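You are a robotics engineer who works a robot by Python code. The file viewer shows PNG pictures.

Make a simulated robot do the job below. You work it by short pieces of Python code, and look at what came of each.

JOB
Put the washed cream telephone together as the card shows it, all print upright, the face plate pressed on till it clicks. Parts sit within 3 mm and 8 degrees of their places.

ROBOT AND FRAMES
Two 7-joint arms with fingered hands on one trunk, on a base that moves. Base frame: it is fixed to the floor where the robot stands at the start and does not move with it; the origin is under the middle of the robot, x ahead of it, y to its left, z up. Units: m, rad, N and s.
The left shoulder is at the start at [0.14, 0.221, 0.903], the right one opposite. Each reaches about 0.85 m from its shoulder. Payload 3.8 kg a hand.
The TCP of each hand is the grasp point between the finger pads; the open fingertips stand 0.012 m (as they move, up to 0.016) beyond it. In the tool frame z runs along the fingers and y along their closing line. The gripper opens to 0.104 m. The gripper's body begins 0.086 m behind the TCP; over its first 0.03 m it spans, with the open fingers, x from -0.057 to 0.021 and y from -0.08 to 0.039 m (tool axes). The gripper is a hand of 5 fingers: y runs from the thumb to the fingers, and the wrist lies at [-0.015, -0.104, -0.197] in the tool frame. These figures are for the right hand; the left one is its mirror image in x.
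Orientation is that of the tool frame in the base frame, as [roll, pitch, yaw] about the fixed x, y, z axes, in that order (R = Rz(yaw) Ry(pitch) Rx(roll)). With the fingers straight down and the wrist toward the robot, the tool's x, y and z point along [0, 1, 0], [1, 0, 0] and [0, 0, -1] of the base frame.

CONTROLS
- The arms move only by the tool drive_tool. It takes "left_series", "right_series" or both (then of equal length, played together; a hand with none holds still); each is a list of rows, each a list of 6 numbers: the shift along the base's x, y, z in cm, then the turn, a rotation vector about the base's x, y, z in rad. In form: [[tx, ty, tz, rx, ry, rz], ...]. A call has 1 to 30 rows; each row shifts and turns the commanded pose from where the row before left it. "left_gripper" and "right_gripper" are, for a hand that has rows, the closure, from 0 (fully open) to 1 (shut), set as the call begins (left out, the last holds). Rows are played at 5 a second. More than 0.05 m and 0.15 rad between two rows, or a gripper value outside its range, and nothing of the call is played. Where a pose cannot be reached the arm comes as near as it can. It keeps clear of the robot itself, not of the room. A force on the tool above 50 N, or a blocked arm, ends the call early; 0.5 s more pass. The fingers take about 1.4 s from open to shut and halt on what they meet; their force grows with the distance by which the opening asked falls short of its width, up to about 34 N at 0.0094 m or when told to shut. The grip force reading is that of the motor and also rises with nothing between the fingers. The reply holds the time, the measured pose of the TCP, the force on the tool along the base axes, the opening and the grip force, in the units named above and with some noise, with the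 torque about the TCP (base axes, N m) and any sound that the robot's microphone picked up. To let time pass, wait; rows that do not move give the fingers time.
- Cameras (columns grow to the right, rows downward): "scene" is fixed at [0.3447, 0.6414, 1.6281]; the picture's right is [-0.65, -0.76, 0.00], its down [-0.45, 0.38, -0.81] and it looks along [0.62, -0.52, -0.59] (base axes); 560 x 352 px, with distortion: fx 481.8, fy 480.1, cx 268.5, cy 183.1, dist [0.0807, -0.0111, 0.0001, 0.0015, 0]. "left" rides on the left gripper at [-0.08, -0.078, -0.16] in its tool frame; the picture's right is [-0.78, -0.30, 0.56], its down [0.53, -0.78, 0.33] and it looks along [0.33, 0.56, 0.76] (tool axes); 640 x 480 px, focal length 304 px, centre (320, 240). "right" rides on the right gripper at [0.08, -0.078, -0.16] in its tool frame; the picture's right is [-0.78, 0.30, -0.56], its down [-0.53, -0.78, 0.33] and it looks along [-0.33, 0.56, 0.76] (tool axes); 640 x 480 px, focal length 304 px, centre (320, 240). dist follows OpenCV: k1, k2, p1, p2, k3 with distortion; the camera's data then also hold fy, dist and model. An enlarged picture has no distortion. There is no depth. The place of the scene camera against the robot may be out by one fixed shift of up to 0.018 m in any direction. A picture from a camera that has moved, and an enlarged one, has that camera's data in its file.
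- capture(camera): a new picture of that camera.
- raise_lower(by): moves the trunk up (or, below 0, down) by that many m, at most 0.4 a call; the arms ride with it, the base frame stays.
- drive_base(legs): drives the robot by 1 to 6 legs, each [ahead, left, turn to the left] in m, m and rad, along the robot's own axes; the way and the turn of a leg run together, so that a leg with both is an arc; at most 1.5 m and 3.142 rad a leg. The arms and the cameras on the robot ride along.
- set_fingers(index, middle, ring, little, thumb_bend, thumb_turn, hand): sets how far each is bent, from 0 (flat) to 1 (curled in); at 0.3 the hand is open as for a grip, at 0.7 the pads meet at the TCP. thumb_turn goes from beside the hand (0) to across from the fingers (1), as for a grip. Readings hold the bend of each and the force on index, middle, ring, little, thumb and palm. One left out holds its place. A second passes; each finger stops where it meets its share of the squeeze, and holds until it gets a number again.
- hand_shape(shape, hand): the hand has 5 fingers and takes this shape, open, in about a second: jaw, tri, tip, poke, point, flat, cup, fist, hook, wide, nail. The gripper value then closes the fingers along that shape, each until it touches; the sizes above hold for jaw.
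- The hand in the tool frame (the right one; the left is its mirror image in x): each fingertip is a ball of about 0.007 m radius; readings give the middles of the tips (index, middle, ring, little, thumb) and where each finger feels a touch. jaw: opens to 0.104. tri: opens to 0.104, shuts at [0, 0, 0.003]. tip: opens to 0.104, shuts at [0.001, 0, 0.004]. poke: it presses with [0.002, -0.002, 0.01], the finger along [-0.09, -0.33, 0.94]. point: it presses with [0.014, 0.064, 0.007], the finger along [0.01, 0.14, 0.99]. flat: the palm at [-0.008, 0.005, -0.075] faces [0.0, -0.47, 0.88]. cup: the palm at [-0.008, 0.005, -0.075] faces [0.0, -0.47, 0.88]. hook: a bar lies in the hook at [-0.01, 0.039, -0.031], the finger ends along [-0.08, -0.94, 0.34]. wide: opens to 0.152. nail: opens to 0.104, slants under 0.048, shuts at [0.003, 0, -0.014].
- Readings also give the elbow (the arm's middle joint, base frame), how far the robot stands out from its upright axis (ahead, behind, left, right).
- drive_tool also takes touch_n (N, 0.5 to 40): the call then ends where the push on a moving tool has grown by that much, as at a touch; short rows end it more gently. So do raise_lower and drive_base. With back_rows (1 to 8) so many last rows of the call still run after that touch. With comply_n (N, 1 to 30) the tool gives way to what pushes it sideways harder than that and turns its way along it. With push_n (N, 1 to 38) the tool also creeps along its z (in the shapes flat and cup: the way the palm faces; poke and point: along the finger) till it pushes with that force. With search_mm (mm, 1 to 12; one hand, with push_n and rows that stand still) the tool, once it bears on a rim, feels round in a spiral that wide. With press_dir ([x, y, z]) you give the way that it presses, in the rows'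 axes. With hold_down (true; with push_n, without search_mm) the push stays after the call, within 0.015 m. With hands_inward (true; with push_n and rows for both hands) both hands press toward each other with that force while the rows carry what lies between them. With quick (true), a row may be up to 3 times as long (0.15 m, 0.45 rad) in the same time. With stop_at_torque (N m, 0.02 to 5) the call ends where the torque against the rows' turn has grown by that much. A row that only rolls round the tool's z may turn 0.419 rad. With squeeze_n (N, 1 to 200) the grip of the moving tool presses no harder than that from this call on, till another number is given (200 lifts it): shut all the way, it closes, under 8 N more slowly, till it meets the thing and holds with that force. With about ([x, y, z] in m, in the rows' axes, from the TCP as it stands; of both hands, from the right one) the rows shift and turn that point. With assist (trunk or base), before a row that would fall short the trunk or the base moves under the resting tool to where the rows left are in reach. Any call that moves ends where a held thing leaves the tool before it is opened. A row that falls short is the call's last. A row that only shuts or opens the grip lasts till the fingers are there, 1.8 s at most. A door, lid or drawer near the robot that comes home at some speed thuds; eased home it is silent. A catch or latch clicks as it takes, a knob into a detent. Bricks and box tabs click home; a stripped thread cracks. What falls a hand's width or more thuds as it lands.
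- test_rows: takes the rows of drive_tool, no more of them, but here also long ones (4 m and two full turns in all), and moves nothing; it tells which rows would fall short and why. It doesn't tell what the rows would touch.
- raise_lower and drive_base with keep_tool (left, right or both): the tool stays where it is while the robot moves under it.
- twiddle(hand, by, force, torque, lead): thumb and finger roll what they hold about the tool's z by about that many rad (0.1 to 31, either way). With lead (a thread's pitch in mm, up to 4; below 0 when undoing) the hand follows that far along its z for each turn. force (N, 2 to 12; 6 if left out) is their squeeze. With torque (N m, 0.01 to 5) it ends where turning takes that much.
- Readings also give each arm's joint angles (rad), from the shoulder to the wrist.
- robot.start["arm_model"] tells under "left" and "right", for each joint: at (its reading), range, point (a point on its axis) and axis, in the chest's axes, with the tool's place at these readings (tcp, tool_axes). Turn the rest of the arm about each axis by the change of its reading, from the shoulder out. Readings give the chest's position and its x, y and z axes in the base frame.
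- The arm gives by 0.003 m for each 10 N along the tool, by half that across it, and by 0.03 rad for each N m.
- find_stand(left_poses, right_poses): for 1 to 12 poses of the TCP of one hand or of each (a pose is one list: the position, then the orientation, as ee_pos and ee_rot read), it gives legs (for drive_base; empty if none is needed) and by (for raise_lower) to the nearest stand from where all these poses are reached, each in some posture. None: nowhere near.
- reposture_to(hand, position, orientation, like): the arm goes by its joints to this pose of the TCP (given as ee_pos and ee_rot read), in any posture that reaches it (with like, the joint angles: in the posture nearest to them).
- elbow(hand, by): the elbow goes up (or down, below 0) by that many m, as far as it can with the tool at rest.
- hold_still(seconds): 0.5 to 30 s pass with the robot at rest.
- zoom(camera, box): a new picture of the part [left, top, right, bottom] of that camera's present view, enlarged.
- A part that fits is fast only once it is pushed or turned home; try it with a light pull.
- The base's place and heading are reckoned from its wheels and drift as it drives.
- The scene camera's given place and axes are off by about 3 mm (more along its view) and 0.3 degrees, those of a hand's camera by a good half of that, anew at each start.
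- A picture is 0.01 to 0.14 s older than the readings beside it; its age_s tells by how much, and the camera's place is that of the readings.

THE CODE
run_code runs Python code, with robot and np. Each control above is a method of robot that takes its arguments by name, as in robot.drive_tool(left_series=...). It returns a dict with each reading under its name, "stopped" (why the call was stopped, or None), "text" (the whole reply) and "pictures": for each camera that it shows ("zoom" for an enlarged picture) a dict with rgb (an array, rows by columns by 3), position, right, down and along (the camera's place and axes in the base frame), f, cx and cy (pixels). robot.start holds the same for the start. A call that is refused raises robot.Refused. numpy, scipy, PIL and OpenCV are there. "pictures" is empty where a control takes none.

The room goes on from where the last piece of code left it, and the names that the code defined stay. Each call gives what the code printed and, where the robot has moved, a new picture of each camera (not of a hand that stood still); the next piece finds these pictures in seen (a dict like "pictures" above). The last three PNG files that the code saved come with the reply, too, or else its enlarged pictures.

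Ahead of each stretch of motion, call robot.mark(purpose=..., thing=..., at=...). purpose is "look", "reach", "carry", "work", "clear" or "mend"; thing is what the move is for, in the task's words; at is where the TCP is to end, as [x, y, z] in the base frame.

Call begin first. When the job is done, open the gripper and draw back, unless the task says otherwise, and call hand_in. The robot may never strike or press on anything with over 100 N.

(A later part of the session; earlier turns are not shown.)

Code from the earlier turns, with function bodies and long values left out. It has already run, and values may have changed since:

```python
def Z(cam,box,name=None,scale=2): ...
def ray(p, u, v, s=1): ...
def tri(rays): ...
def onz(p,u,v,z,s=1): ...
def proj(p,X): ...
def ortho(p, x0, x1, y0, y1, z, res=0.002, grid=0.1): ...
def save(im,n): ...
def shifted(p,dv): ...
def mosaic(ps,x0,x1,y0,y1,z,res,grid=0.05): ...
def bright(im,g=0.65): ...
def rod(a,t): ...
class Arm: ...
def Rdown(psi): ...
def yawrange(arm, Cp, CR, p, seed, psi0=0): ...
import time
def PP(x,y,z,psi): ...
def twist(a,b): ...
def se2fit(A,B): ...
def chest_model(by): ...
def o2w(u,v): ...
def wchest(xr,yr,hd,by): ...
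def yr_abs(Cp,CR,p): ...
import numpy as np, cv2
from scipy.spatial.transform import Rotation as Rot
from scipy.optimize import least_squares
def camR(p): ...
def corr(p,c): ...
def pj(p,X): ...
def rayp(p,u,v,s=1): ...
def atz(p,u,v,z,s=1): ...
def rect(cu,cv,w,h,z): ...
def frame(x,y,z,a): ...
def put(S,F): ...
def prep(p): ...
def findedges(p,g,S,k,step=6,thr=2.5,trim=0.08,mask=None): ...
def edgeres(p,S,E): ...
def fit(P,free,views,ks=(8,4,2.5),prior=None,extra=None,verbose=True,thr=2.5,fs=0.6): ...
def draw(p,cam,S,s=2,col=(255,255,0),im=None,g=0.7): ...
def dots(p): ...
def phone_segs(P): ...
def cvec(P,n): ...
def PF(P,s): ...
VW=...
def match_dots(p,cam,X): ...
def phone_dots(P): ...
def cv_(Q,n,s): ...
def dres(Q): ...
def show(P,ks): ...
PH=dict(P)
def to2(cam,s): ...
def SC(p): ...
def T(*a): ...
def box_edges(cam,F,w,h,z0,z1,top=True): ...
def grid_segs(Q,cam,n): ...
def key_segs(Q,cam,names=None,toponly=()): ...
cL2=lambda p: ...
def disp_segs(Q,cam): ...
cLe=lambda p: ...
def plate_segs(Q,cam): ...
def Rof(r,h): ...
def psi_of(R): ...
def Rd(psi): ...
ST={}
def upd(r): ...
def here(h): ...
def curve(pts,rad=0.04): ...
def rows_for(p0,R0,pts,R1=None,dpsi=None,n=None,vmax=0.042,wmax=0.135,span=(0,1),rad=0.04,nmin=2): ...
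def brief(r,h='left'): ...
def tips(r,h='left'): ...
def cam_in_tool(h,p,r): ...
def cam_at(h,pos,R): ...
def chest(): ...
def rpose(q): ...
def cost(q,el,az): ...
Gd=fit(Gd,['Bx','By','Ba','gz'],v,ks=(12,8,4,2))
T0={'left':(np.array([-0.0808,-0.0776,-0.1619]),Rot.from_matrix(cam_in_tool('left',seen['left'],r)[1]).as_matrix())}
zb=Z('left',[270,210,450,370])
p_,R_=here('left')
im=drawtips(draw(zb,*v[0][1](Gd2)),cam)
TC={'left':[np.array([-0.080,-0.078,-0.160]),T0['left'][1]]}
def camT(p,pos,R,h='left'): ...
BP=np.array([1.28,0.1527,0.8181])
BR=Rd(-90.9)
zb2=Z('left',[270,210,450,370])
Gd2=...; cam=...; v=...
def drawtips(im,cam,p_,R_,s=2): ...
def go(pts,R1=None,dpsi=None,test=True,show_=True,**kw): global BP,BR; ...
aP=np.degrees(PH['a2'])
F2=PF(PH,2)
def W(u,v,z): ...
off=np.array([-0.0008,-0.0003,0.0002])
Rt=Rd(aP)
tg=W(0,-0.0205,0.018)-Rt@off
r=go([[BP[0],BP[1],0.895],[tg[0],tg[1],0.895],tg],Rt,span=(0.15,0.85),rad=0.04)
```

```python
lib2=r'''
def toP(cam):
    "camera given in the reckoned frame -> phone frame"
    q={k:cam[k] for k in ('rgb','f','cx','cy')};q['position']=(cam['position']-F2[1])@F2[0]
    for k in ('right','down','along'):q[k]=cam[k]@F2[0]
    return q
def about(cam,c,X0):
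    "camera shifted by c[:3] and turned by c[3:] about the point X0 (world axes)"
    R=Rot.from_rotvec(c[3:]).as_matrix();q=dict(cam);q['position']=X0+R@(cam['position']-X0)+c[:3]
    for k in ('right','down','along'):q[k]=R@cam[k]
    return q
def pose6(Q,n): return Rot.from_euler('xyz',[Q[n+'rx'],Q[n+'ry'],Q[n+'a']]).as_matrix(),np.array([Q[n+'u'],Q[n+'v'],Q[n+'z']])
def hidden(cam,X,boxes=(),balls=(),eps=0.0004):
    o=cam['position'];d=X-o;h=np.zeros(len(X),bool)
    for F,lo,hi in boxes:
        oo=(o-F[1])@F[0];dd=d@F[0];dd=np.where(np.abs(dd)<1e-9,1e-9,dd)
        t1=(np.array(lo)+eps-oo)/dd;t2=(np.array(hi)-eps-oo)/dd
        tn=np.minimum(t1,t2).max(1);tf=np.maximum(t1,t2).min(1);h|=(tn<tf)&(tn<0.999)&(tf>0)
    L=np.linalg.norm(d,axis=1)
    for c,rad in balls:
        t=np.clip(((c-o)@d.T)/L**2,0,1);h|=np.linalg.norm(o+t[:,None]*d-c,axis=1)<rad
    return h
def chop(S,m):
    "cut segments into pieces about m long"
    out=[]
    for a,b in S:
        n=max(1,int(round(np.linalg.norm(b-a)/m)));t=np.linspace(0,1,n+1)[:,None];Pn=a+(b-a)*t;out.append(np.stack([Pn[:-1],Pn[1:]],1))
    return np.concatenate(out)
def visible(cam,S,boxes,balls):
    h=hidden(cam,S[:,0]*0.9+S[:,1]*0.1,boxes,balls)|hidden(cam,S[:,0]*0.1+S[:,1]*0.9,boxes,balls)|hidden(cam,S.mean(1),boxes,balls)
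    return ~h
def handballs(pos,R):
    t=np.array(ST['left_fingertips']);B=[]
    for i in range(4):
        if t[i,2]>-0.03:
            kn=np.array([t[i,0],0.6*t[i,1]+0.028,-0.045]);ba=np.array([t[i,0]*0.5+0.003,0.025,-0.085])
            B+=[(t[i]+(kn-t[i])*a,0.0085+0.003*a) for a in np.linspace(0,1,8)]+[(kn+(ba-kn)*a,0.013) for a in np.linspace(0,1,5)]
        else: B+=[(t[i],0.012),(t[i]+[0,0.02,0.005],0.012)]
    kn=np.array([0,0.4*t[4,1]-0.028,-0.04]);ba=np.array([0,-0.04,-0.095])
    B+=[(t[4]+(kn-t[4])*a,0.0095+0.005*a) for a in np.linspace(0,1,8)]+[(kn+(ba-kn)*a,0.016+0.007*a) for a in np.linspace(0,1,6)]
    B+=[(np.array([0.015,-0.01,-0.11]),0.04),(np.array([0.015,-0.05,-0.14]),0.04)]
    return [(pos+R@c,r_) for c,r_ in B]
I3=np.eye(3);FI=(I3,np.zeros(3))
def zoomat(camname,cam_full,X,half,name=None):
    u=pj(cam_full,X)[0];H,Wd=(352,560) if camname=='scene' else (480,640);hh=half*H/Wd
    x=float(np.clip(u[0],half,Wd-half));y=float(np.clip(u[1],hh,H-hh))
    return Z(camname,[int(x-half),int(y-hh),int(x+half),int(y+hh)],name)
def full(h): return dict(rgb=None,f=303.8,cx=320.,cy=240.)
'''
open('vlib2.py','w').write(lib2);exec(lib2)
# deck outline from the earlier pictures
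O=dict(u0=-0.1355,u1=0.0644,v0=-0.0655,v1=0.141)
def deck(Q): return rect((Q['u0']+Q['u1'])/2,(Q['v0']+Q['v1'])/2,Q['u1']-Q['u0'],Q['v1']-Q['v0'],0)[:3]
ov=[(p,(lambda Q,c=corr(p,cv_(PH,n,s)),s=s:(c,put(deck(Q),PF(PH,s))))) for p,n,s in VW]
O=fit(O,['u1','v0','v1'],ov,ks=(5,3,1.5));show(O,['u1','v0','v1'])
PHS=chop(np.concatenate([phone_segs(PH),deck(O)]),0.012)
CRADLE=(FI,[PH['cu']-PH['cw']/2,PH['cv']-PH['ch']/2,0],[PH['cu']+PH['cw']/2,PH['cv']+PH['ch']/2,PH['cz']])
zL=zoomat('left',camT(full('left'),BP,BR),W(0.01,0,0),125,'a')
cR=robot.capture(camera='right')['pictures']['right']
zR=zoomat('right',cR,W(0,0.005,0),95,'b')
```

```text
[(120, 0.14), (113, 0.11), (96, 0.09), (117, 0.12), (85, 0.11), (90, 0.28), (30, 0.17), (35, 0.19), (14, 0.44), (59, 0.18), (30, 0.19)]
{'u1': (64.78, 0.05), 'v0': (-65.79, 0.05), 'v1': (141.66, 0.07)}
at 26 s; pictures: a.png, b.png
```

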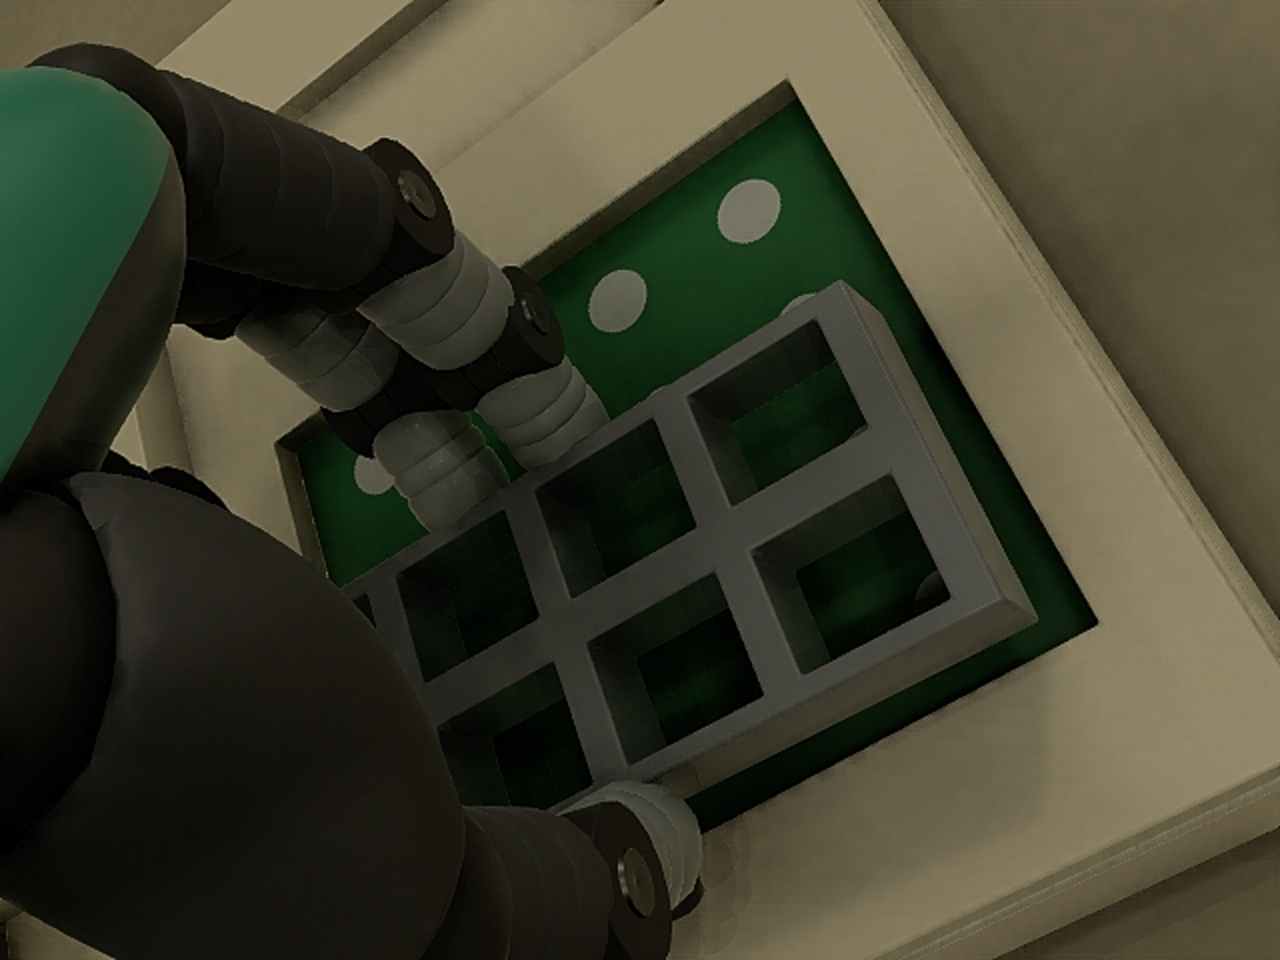

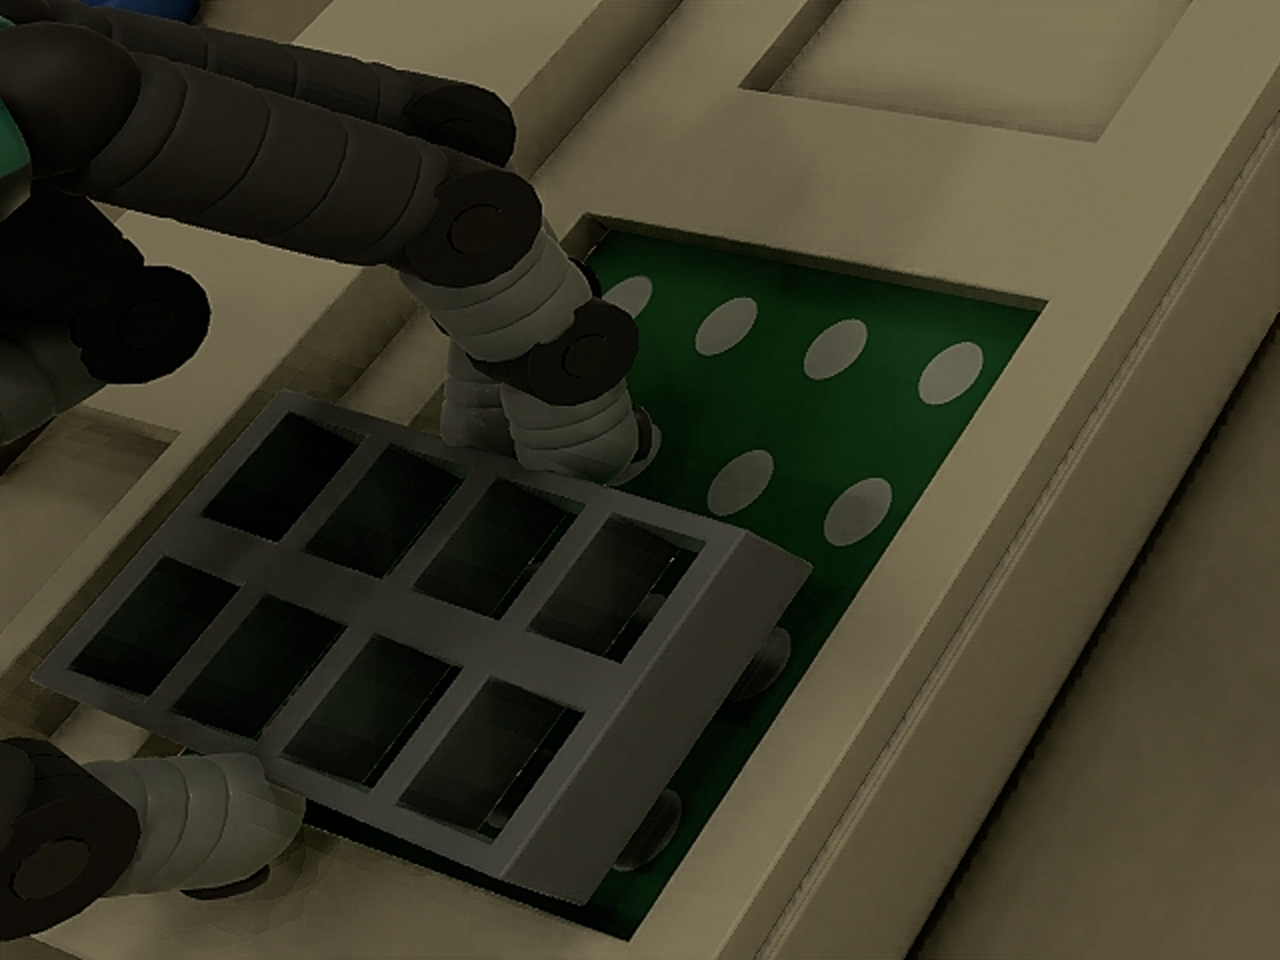

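```python
lib3=r'''
def grads(p):
    if '_d' not in p:
        g=cv2.GaussianBlur(prep(p),(0,0),1.0)
        p['_d']=(cv2.Sobel(g,cv2.CV_32F,1,0,ksize=3)/8,cv2.Sobel(g,cv2.CV_32F,0,1,ksize=3)/8)
    return p['_d']
def shiftsearch(p,cam,S,rng=25,cap=6.0,sd=None):
    gx,gy=grads(p);A=pj(cam,S[:,0]);B=pj(cam,S[:,1]);d=B-A;Ln=np.linalg.norm(d,axis=1);H,Wd=gx.shape[:2]
    sc=np.zeros((2*rng+1,2*rng+1))
    for i in range(len(S)):
        if Ln[i]<3 or Ln[i]>2000:continue
        n=np.array([-d[i,1],d[i,0]])/Ln[i];m=max(1,int(Ln[i]/8))
        for t in (np.arange(m)+0.5)/m:
            x,y=np.round(A[i]+t*d[i]).astype(int)
            if x<rng or y<rng or x>=Wd-rng or y>=H-rng:continue
            w=np.linalg.norm(gx[y-rng:y+rng+1,x-rng:x+rng+1]*n[0]+gy[y-rng:y+rng+1,x-rng:x+rng+1]*n[1],axis=2)
            sc+=cap*np.tanh(w/cap)
    o=np.arange(-rng,rng+1);sc=sc*(1-0.25*(o[:,None]**2+o[None]**2)/(2*rng*rng))
    j=np.unravel_index(sc.argmax(),sc.shape);return np.array([j[1]-rng,j[0]-rng],float)
def px2shift(cam,X,dpx):
    "world shift of X that moves its picture by dpx"
    z=(X-cam['position'])@cam['along'];return (dpx[0]*cam['right']+dpx[1]*cam['down'])*z/cam['f']
def fit2(P,free,views,ks,prior,thr=2.0,fs=0.5,extra=None):
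    "views: (picture, camfn(P), segfn(P), visfn(P,cam,S))"
    P=dict(P)
    for k in ks:
        Es=[]
        for p,cf,sf,vf in views:
            cam=cf(P);S=sf(P);idx=np.nonzero(vf(P,cam,S))[0];E=findedges(cam,prep(p),S[idx],k,step=8,thr=thr,trim=0.17)
            E[:,0]=idx[E[:,0].astype(int)];Es.append(E)
        def res(x):
            Q=dict(P);Q.update(zip(free,x*1e-3));o=[];cache={}
            for (p,cf,sf,vf),E in zip(views,Es):
                if id(sf) not in cache:cache[id(sf)]=sf(Q)
                e=edgeres(cf(Q),cache[id(sf)],E);f_=fs*max(1,k/3)
                o.append(np.sign(e)*f_*np.sqrt(np.log1p((e/f_)**2))*0.6)
            o.append(np.array([(Q[n]-m)/sd for n,(m,sd) in prior.items()]))
            if extra:o.append(extra(Q))
            return np.concatenate(o)
        s=least_squares(res,np.array([P[n] for n in free])*1e3,method='lm',max_nfev=12*len(free),xtol=1e-5,ftol=1e-5);P.update(zip(free,s.x*1e-3))
    info=[]
    for (p,cf,sf,vf),E in zip(views,Es):
        e=edgeres(cf(P),sf(P),E);info.append((len(e),round(float(np.median(np.abs(e))),2) if len(e) else None))
    P['_sd']=dict(zip(free,np.sqrt(np.abs(np.diag(np.linalg.pinv(s.jac.T@s.jac))))));P['_info']=info;P['_E']=Es
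    return P
def boxall(w,h,z0,z1):
    a=rect(0,0,w,h,z0);b=rect(0,0,w,h,z1);return np.concatenate([b,a,np.stack([a[:,0],b[:,0]],1)])
# models: origin at the middle of the underside
MOD={'grid':dict(S=chop(np.concatenate([boxall(0.101,0.0436,0,0.012)]+[rect((i-1.5)*0.024,j*0.011,0.019,0.016,0.012) for i in range(4) for j in (-1,1)]),0.010),B=[([-0.0505,-0.0218,0],[0.0505,0.0218,0.012])]),
 'key':dict(S=chop(boxall(0.0174,0.0144,0.0003,0.0217),0.006),B=[([-0.0087,-0.0072,0.0003],[0.0087,0.0072,0.0217])])}
def mk(name,u,v,z,a=0,rx=0,ry=0): return {name+'u':u,name+'v':v,name+'z':z,name+'a':a,name+'rx':rx,name+'ry':ry}
def measure(pics,objs,P0,frees,priors,static,sboxes,balls,X0,search=(),ks=(6,4,2.5,2),camsd=(0.004,0.006),out='abc',rng=28,extra=None,csearch=True):
    """pics: name->(picture, first camera); objs: name->model; search: held/loose things that get a coarse search"""
    P=dict(P0);pr=dict(priors);free=list(frees)
    def segs(Q): return np.concatenate([static]+[put(MOD[m]['S'],pose6(Q,n)) for n,m in objs.items()])
    owner=np.array(['']*len(static)+[n for n,m in objs.items() for _ in MOD[m]['S']])
    def boxes(Q): return list(sboxes)+[(pose6(Q,n),lo,hi) for n,m in objs.items() for lo,hi in MOD[m]['B']]
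    def vf(Q,cam,S): return visible(cam,S,boxes(Q),balls)
    views=[]
    for n,(p,cam) in pics.items():
        for i in range(6):P['c%s%d'%(n,i)]=0.0;pr['c%s%d'%(n,i)]=(0,camsd[i//3]);free.append('c%s%d'%(n,i))
        views.append((p,(lambda Q,cam=cam,n=n:about(cam,cvec(Q,'c'+n),X0)),segs,vf))
        if csearch:
            S=segs(P);ok=vf(P,cam,S)&~np.isin(owner,list(search))
            if ok.any():
                d=-px2shift(cam,X0,shiftsearch(p,cam,S[ok],rng))
                for i in range(3):P['c%s%d'%(n,i)]=d[i]
    if search and csearch:
        vs=[(p,cf,sf,(lambda Q,cam,S:vf(Q,cam,S)&~np.isin(owner,list(search)))) for p,cf,sf,_ in views]
        f0=[f for f in free if not any(f.startswith(s) and f[len(s):] in ('u','v','z','a','rx','ry') for s in search)]
        P=fit2(P,f0,vs,ks[:3],{k:v for k,v in pr.items() if k in f0})
    for n in search:
        rays=[];X=pose6(P,n)[1]+[0,0,0.011]
        for p,cf,sf,_ in views:
            cam=cf(P);S=segs(P);ok=vf(P,cam,S)&(owner==n)
            if ok.sum()>3:
                d=shiftsearch(p,cam,S[ok],rng,cap=4.0);rays.append(rayp(cam,*(pj(cam,X)[0]+d)))
        A_=np.eye(3)*0.002;b_=A_@X
        for o,d in rays:M=np.eye(3)-np.outer(d,d);A_=A_+M;b_=b_+M@o
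        dX=np.linalg.solve(A_,b_)-X
        for i,s in enumerate('uvz'):P[n+s]+=dX[i]
    P=fit2(P,free,views,ks,pr,extra=extra)
    P['_cams']={n:v[1](P) for n,v in zip(pics,views)};P['_ims']=[]
    for j,(p,cf,sf,_) in enumerate(views):
        cam=cf(P);S=segs(P);ok=vf(P,cam,S);im=draw(p,cam,S[ok&~np.isin(owner,list(search))],col=(255,255,0));im=draw(p,cam,S[ok&np.isin(owner,list(search))],col=(0,255,255),im=im)
        P['_ims'].append(im)
        if j<len(out):save(im,out[j])
    return P
def rep(P,n): print(n,' '.join('%s %.2f(%.2f)'%(s,P[n+s]*(1000 if s in 'uvz' else 57.3),P['_sd'].get(n+s,0)*(1 if s in 'uvz' else 0.0573)) for s in ('u','v','z','a','rx','ry')),P['_info'])
def handP():
    return (BP-F2[1])@F2[0],F2[0].T@BR
def six(n): return [n+s for s in ('u','v','z','a','rx','ry')]
'''
open('vlib3.py','w').write(lib3);exec(lib3)
hp,hR=handP()
P0=mk('h',0,-0.0205,0.006)
t0=time.time()
M=measure({'L':(zL,toP(camT(zL,BP,BR))),'R':(zR,toP(corr(zR,cvec(PH,'R'))))},{'h':'grid'},P0,six('h'),{k:(P0[k],0.005 if k[-1] in 'uvz' else 0.05) for k in P0},PHS,[CRADLE],handballs(hp,hR),np.array([0,0,0.005]),search=['h'])
rep(M,'h');print(cvec(M,'cL')*1000,cvec(M,'cR')*1000,time.time()-t0)
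```

```text
h u -3.56(0.10) v -19.70(0.08) z 5.39(0.11) a -1.63(0.09) rx 1.04(0.21) ry -0.29(0.09) [(406, 0.12), (562, 0.26)]
[-2.7276  0.8448 -0.2258  2.2351 -1.0363 -4.1939] [-1.2207  0.3264 -1.6038  2.59   -1.424  -0.5222] 1.5351214408874512
at 26 s; pictures: a.png, b.png
```

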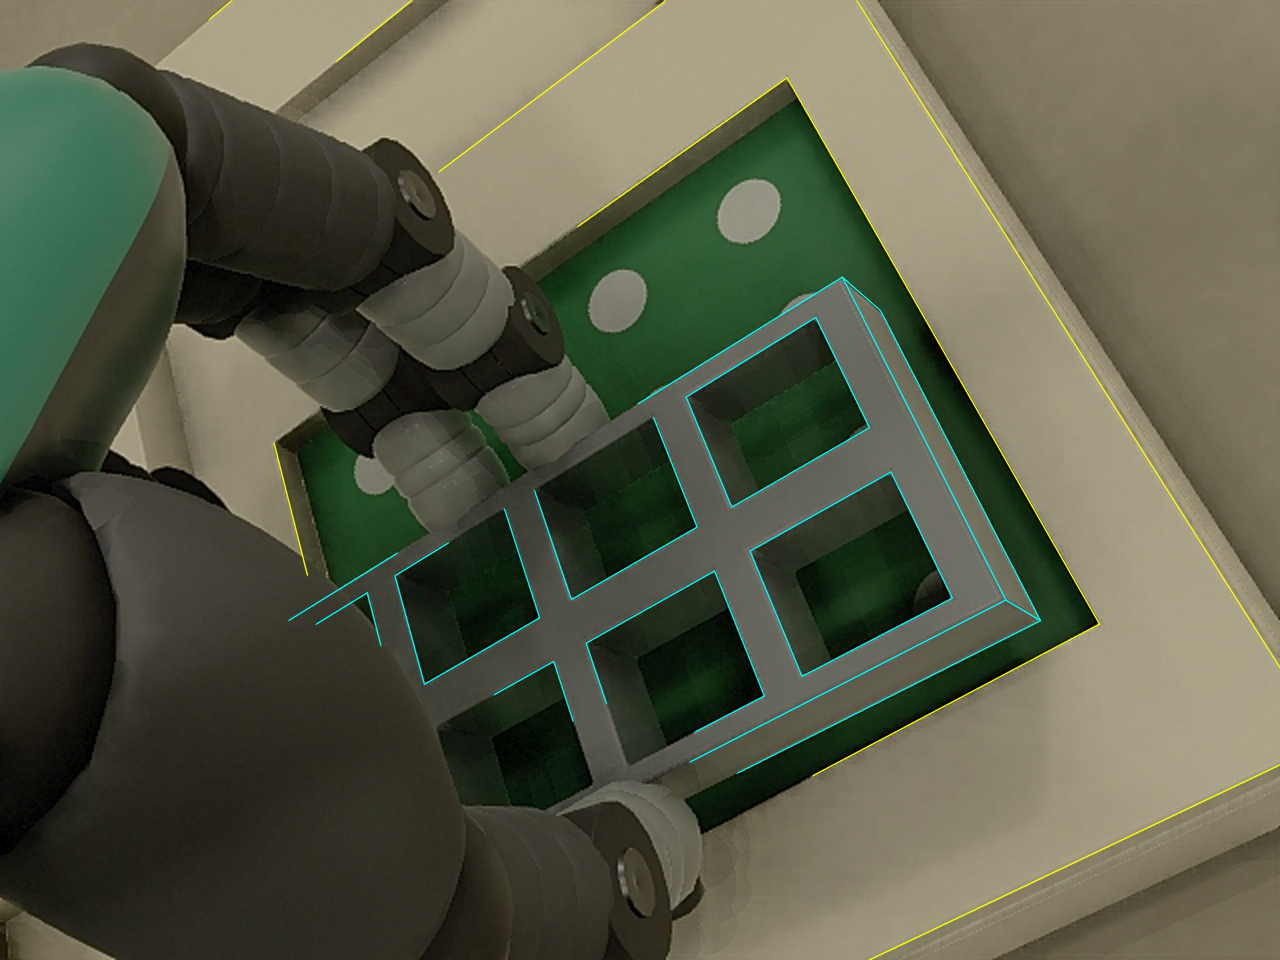

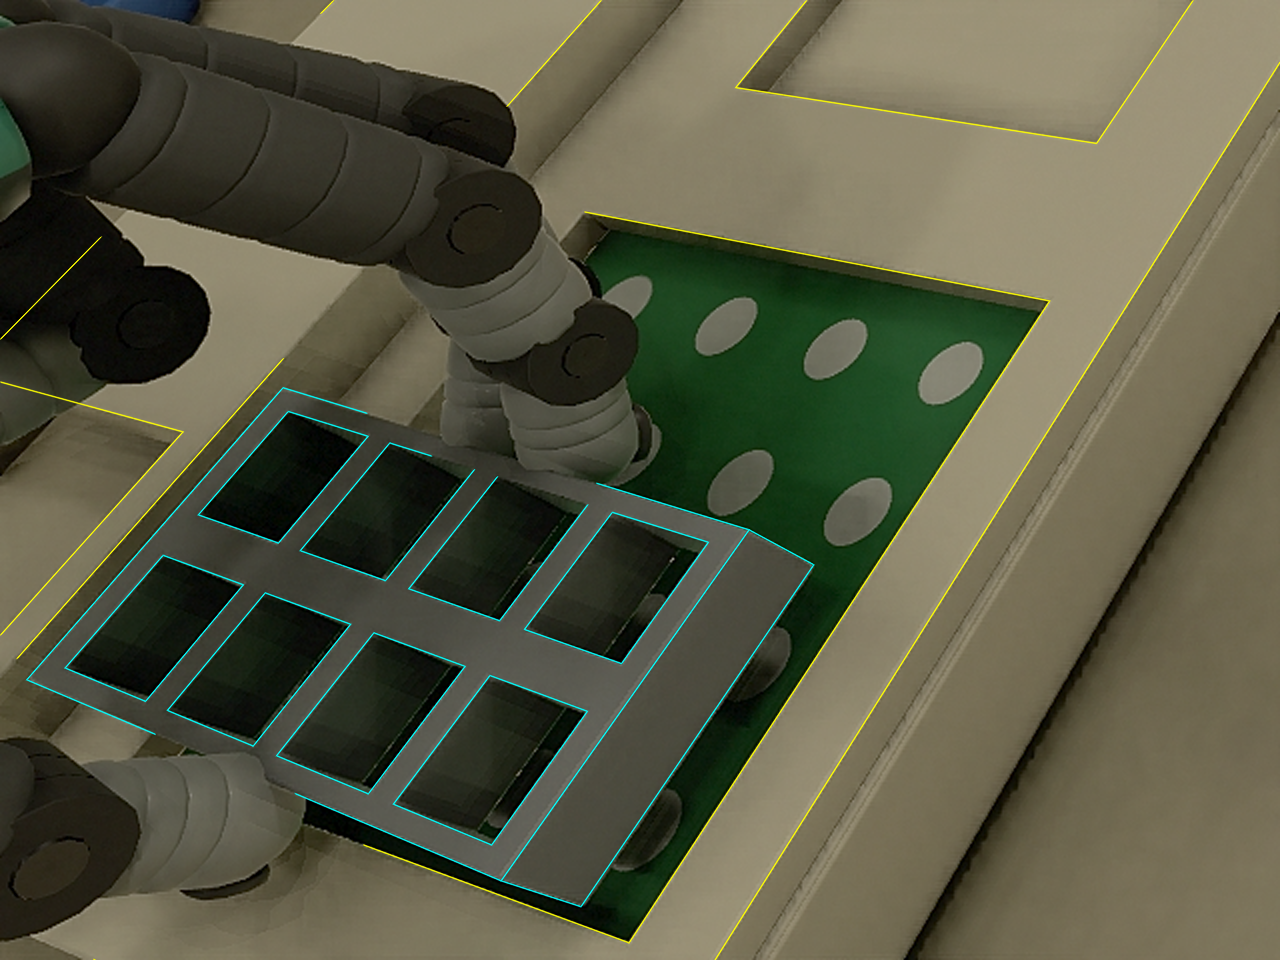

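```python
lib4=r'''
def nudge(M,n,u,v,z,a=0.0,level=1.0,nrows=2,**kw):
    "move the hand so that held thing n goes to (u,v,z,a) in the phone frame; returns the predicted pose"
    Ro,to=pose6(M,n);Rt=Rot.from_euler('xyz',[M[n+'rx']*(1-level),M[n+'ry']*(1-level),a]).as_matrix();tt=np.array([u,v,z])
    hp,hR=handP();c=cvec(M,'cL');hp_true=M['_X0']+Rot.from_rotvec(c[3:]).as_matrix()@(hp-M['_X0'])+c[:3]
    dR=Rt@Ro.T;d=tt+dR@(hp_true-to)-hp_true
    r=go([BP+F2[0]@d],F2[0]@dR@F2[0].T@BR,n=nrows,test=False,**kw)
    e=Rot.from_matrix(Rt).as_euler('xyz');return mk(n,u,v,z,e[2],e[0],e[1])
def look(objs,P0,frees,priors,X0,search,halfL=125,halfR=95,static=None,**kw):
    X0=np.array(X0,float);hp,hR=handP()
    zL=zoomat('left',camT(full('left'),BP,BR),W(*X0),halfL)
    cR=robot.capture(camera='right')['pictures']['right'];zR=zoomat('right',cR,W(*X0),halfR)
    pics={'L':(zL,toP(camT(zL,BP,BR))),'R':(zR,toP(corr(zR,cvec(PH,'R'))))}
    M=measure(pics,objs,P0,frees,priors,PHS if static is None else static,[CRADLE],handballs(hp,hR),X0,search=search,**kw)
    M['_X0']=X0;M['_pics']=pics;return M
def pri(P0,t=0.004,a=0.05): return {k:(P0[k],t if k[-1] in 'uvz' else a) for k in P0}
'''
open('vlib4.py','w').write(lib4);exec(lib4)
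M['_X0']=np.array([0,0,0.005])
P0=nudge(M,'h',0,-0.0205,0.0015)
M=look({'h':'grid'},P0,six('h'),pri(P0),[0.005,0,0.005],['h']);rep(M,'h');print(cvec(M,'cL')*1000,cvec(M,'cR')*1000)
```

```text
rows 2 t 27.0 stop None pos [0.8109, 0.0945, 0.8472] psi -99.0 tilt [0.54 0.88] F [-0.1, 0.4, -0.4] w 0.0373 grip 8.2
  q [1.756, 0.302, -1.843, 1.684, 0.913, -1.223, 1.534] elbow [1.151, 0.2485, 1.1344] chest [0.911, 0.6015, 1.1375]
   left_touch : [[-0.0088, 0.0209, 0.0045], [0.0091, 0.0215, 0.004], None, None, [-0.0001, -0.0222, 0.0033]]
   left joints allow a turn about the tool's z of : [2.443, -1.745]
h u -0.03(0.10) v -20.25(0.08) z 2.44(0.11) a 1.14(0.09) rx -0.96(0.20) ry 2.06(0.09) [(397, 0.12), (556, 0.2)]
[-3.1481  0.9685  0.8727 -1.871   2.506  -0.5649] [-1.4576  0.3615 -1.6767  2.2866 -2.1997 -0.5709]
at 27 s; pictures: scene, left, a.png, b.png
```

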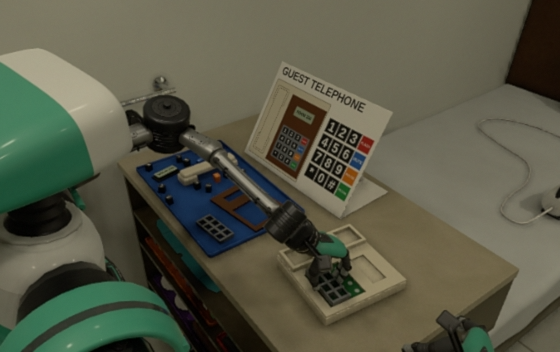

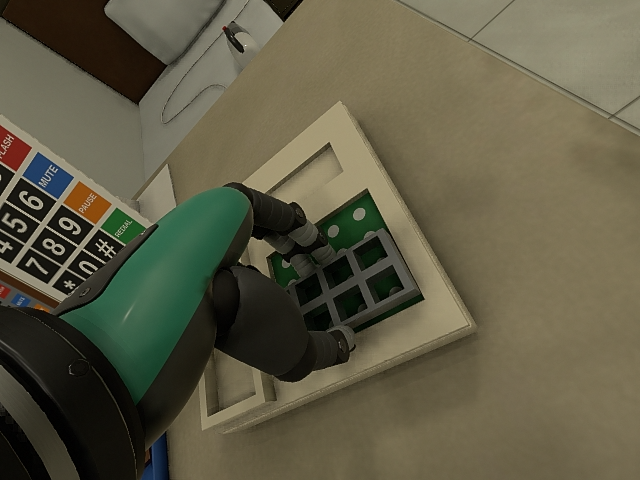

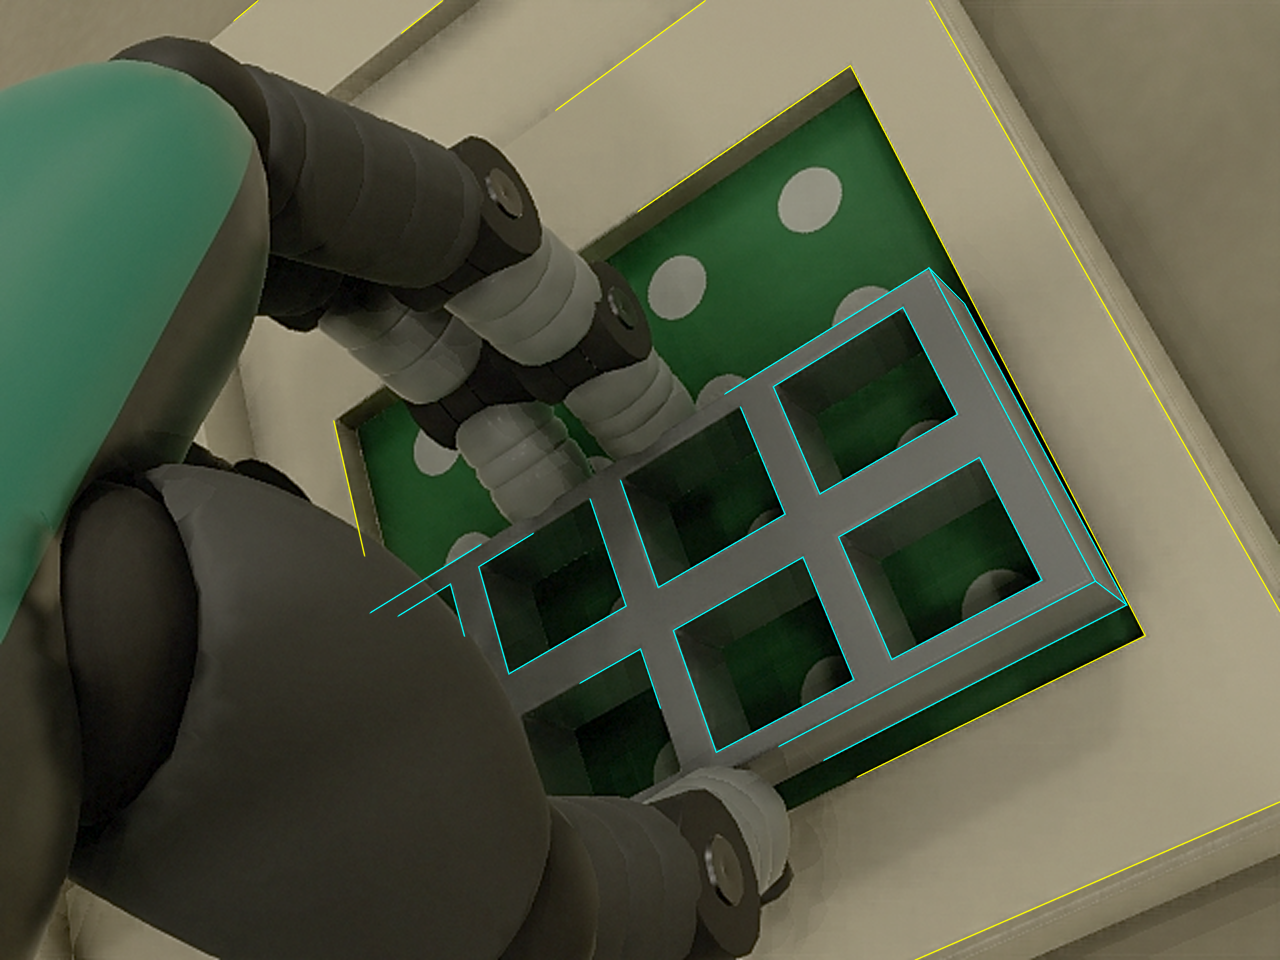

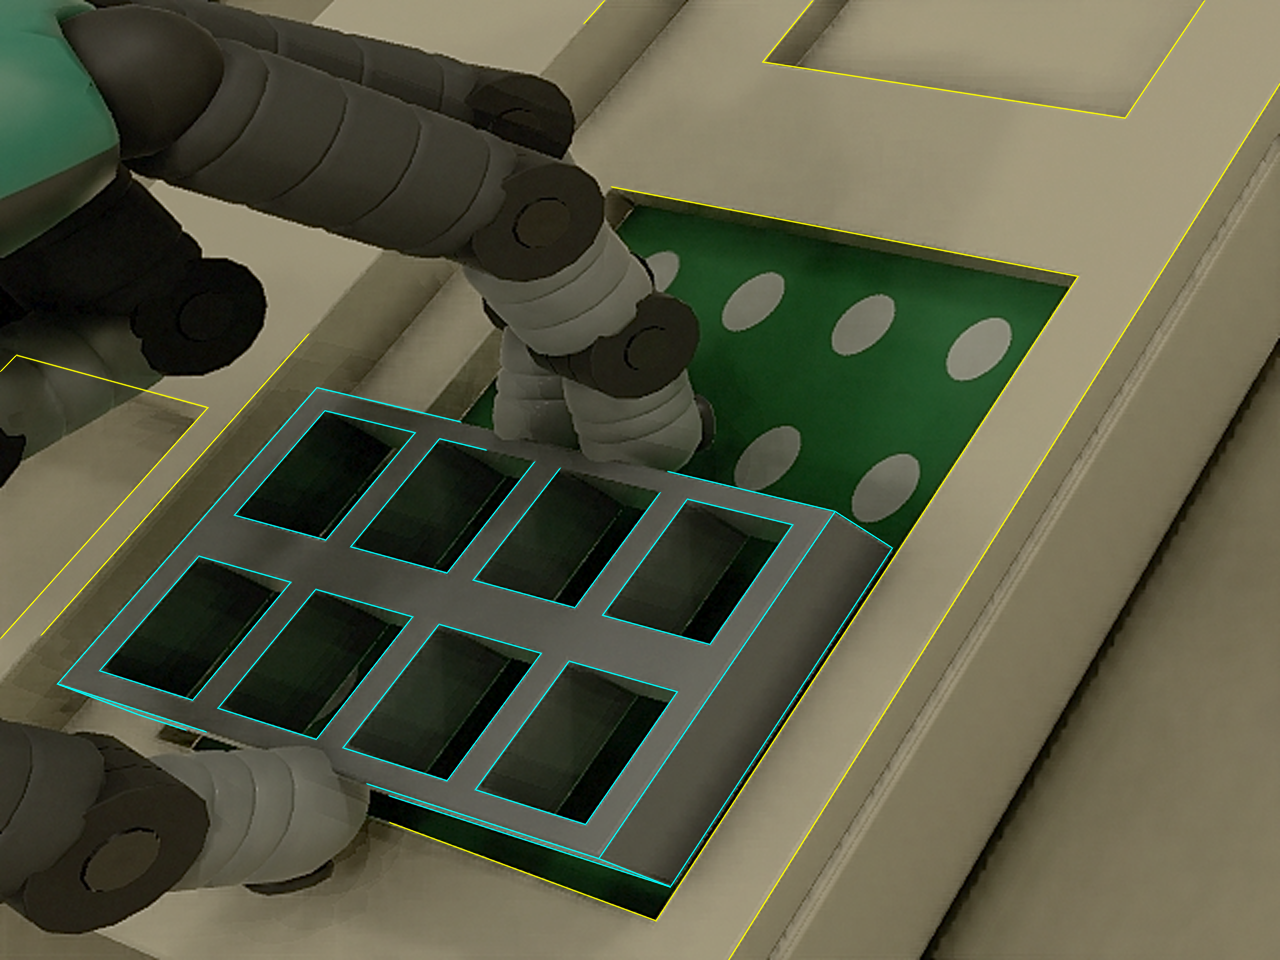

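```python
def insert(M,n,u,v,z1,z2,a=0.0,level=1.0,touch=2.5,dz=0.0012,v2=None,u2=None):
    "one call: square up to height z1, then straight down to z2, ending at a touch"
    global BP,BR
    Ro,to=pose6(M,n);Rt=Rot.from_euler('xyz',[M[n+'rx']*(1-level),M[n+'ry']*(1-level),a]).as_matrix();tt=np.array([u,v,z1])
    hp,hR=handP();c=cvec(M,'cL');hp_true=M['_X0']+Rot.from_rotvec(c[3:]).as_matrix()@(hp-M['_X0'])+c[:3]
    dR=Rt@Ro.T;d=F2[0]@(tt+dR@(hp_true-to)-hp_true);Rw=F2[0]@dR@F2[0].T
    rows=[list(np.r_[d*100,Rot.from_matrix(Rw).as_rotvec()])];m=max(1,int(np.ceil((z1-z2)/dz)))
    rows+=[[0,0,-(z1-z2)/m*100,0,0,0]]*m
    r=upd(robot.drive_tool(left_series=rows,touch_n=touch));brief(r)
    BR=Rw@BR;BP=BP+d+[0,0,z2-z1]
    if r['stopped']:BP[2]=r['left_ee_pos'][2]
    e=Rot.from_matrix(Rt).as_euler('xyz');return mk(n,u,v,z2,e[2],e[0],e[1])
P0=insert(M,'h',0,-0.0208,0.0012,-0.0025,a=np.radians(0.2),level=0.8)
M=look({'h':'grid'},P0,six('h'),pri(P0),[0.005,0,0.005],['h']);rep(M,'h');print(cvec(M,'cL')*1000,cvec(M,'cR')*1000)
```

```text
t 28.7 stop stopped in row 5 (left hand): the force on the tool changed by as much as was asked; the commanded pose now lies on the row's line, as far along as the tool got pos [0.8092, 0.0945, 0.8434] psi -100.0 tilt [-1.19  0.53] F [1.0, -0.4, 0.0] w 0.0376 grip 7.9
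  q [1.751, 0.319, -1.861, 1.698, 0.887, -1.173, 1.55] elbow [1.1577, 0.2484, 1.1346] chest [0.9102, 0.6036, 1.1404]
   left_touch : [[-0.0088, 0.0207, 0.0044], [0.009, 0.0213, 0.0043], None, None, [-0.0003, -0.0244, 0.0034]]
   left joints allow a turn about the tool's z of : [2.443, -1.92]
   stopped in row 5 (left hand) : the force on the tool changed by as much as was asked; the commanded pose now lies on the row's line, as far along as the tool got
h u 0.59(0.11) v -19.94(0.08) z -0.45(0.12) a 0.04(0.09) rx -0.31(0.19) ry 0.21(0.09) [(405, 0.14), (573, 0.21)]
[-2.3806  1.9523  2.6914 -1.5206  0.0918 -4.054 ] [-1.2551  0.3788 -1.6397  2.3589 -1.8479 -0.0039]
at 29 s; pictures: scene, left, a.png, b.png
```

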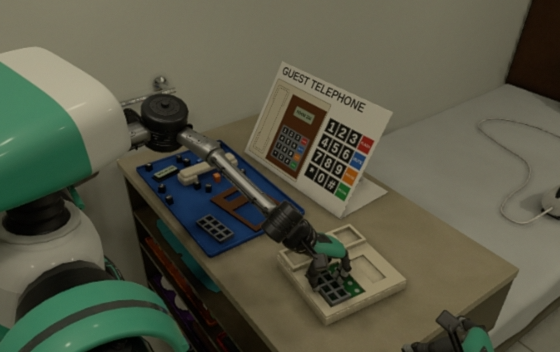

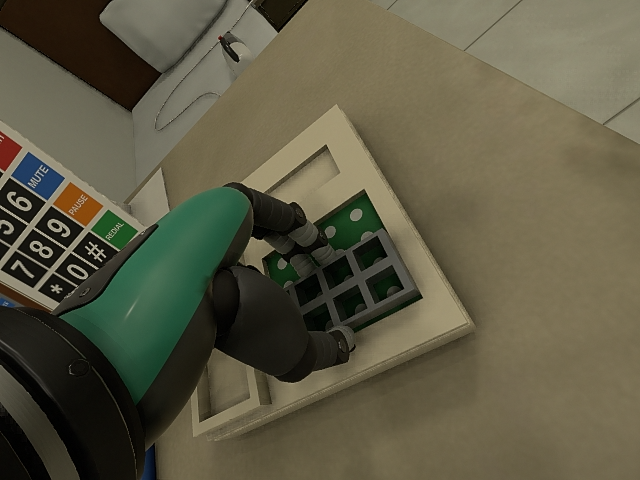

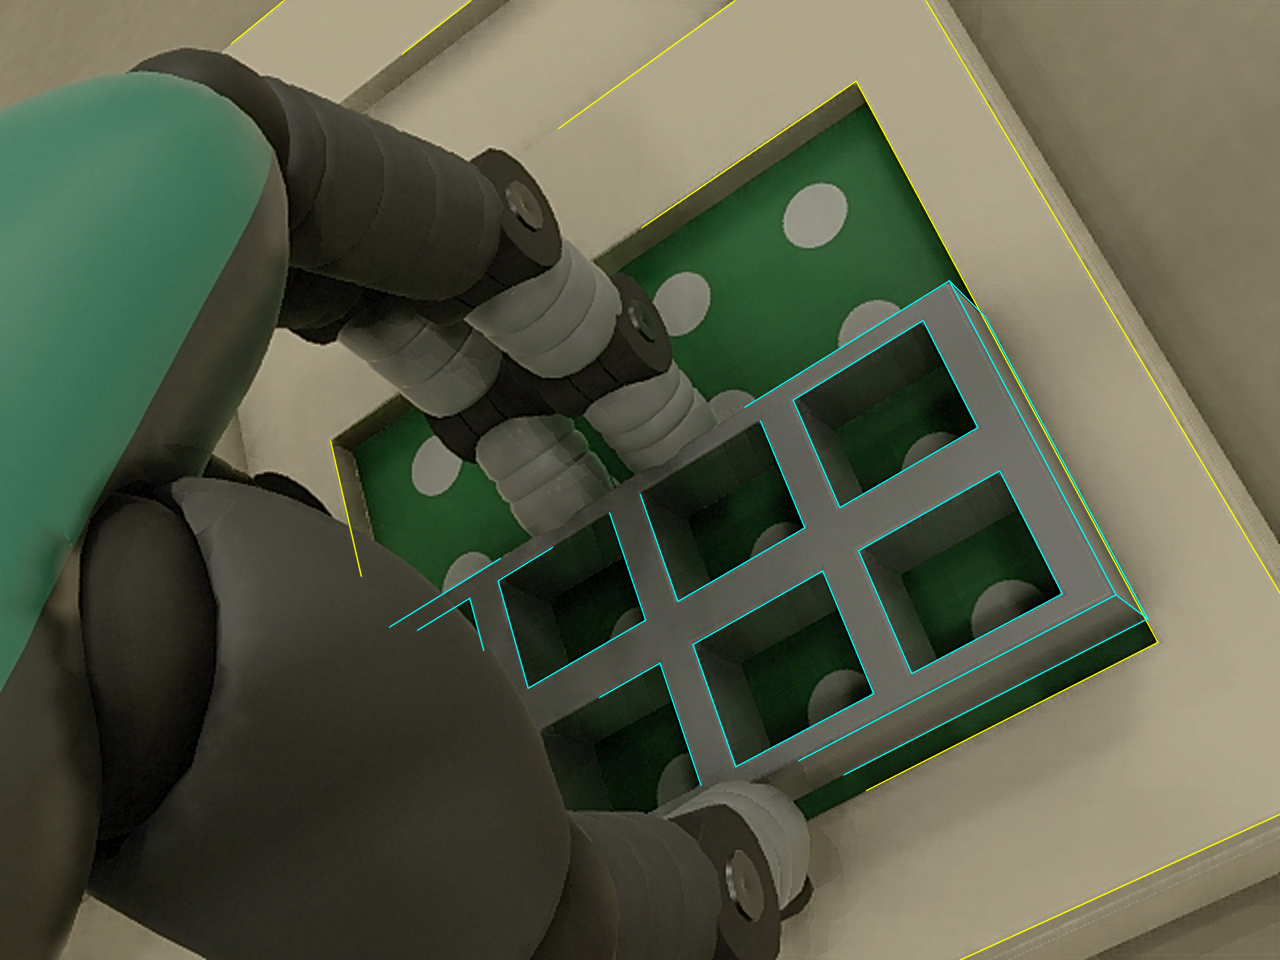

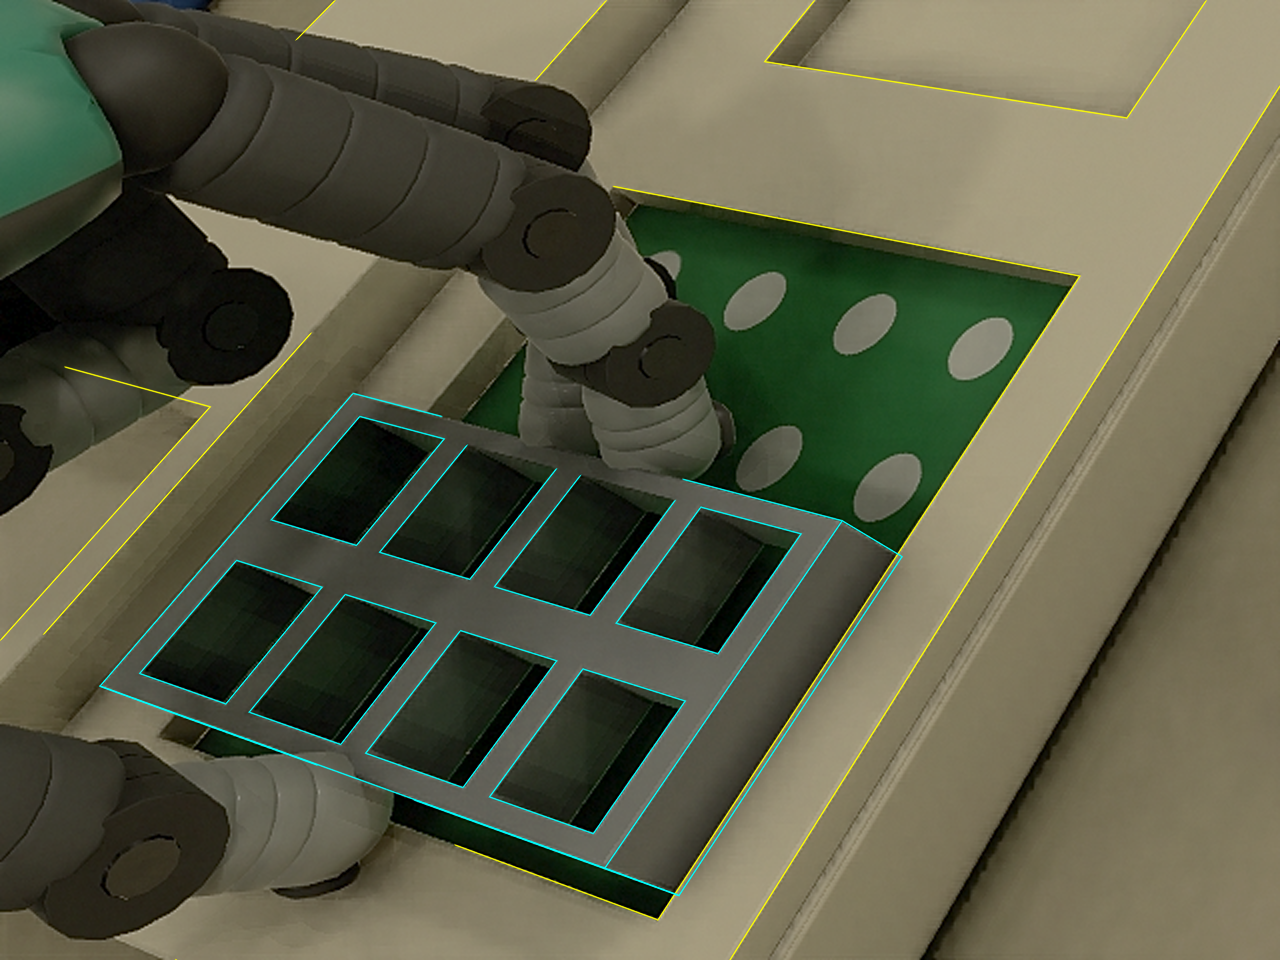

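```python
P0=insert(M,'h',-0.0001,-0.0218,-0.0005,-0.003,a=0,level=0,touch=3.0)
M=look({'h':'grid'},P0,six('h'),pri(P0),[0.005,0,0.005],['h']);rep(M,'h');print(cvec(M,'cL')*1000,cvec(M,'cR')*1000)
```

```text
t 30.1 stop stopped in row 4 (left hand): the force on the tool changed by as much as was asked; the commanded pose now lies on the row's line, as far along as the tool got pos [0.8098, 0.0969, 0.8439] psi -100.0 tilt [-1.19  0.53] F [0.7, 0.4, 1.2] w 0.0379 grip 7.7
  q [1.749, 0.323, -1.859, 1.709, 0.883, -1.178, 1.555] elbow [1.1596, 0.2494, 1.1332] chest [0.9101, 0.6037, 1.1404]
   left_touch : [[-0.0082, 0.0213, 0.0036], [0.0092, 0.0208, 0.0032], None, None, [-0.0012, -0.0242, 0.0035]]
   left joints allow a turn about the tool's z of : [2.443, -1.92]
   stopped in row 4 (left hand) : the force on the tool changed by as much as was asked; the commanded pose now lies on the row's line, as far along as the tool got
h u 0.62(0.11) v -22.30(0.08) z -0.53(0.11) a 0.03(0.09) rx -0.61(0.19) ry 0.56(0.09) [(401, 0.18), (562, 0.18)]
[-1.7401  1.4455  2.0212 -2.1807  0.2952 -3.7942] [-1.269   0.3963 -1.6864  2.5448 -2.0484 -0.6122]
at 30 s; pictures: scene, a.png, b.png
```

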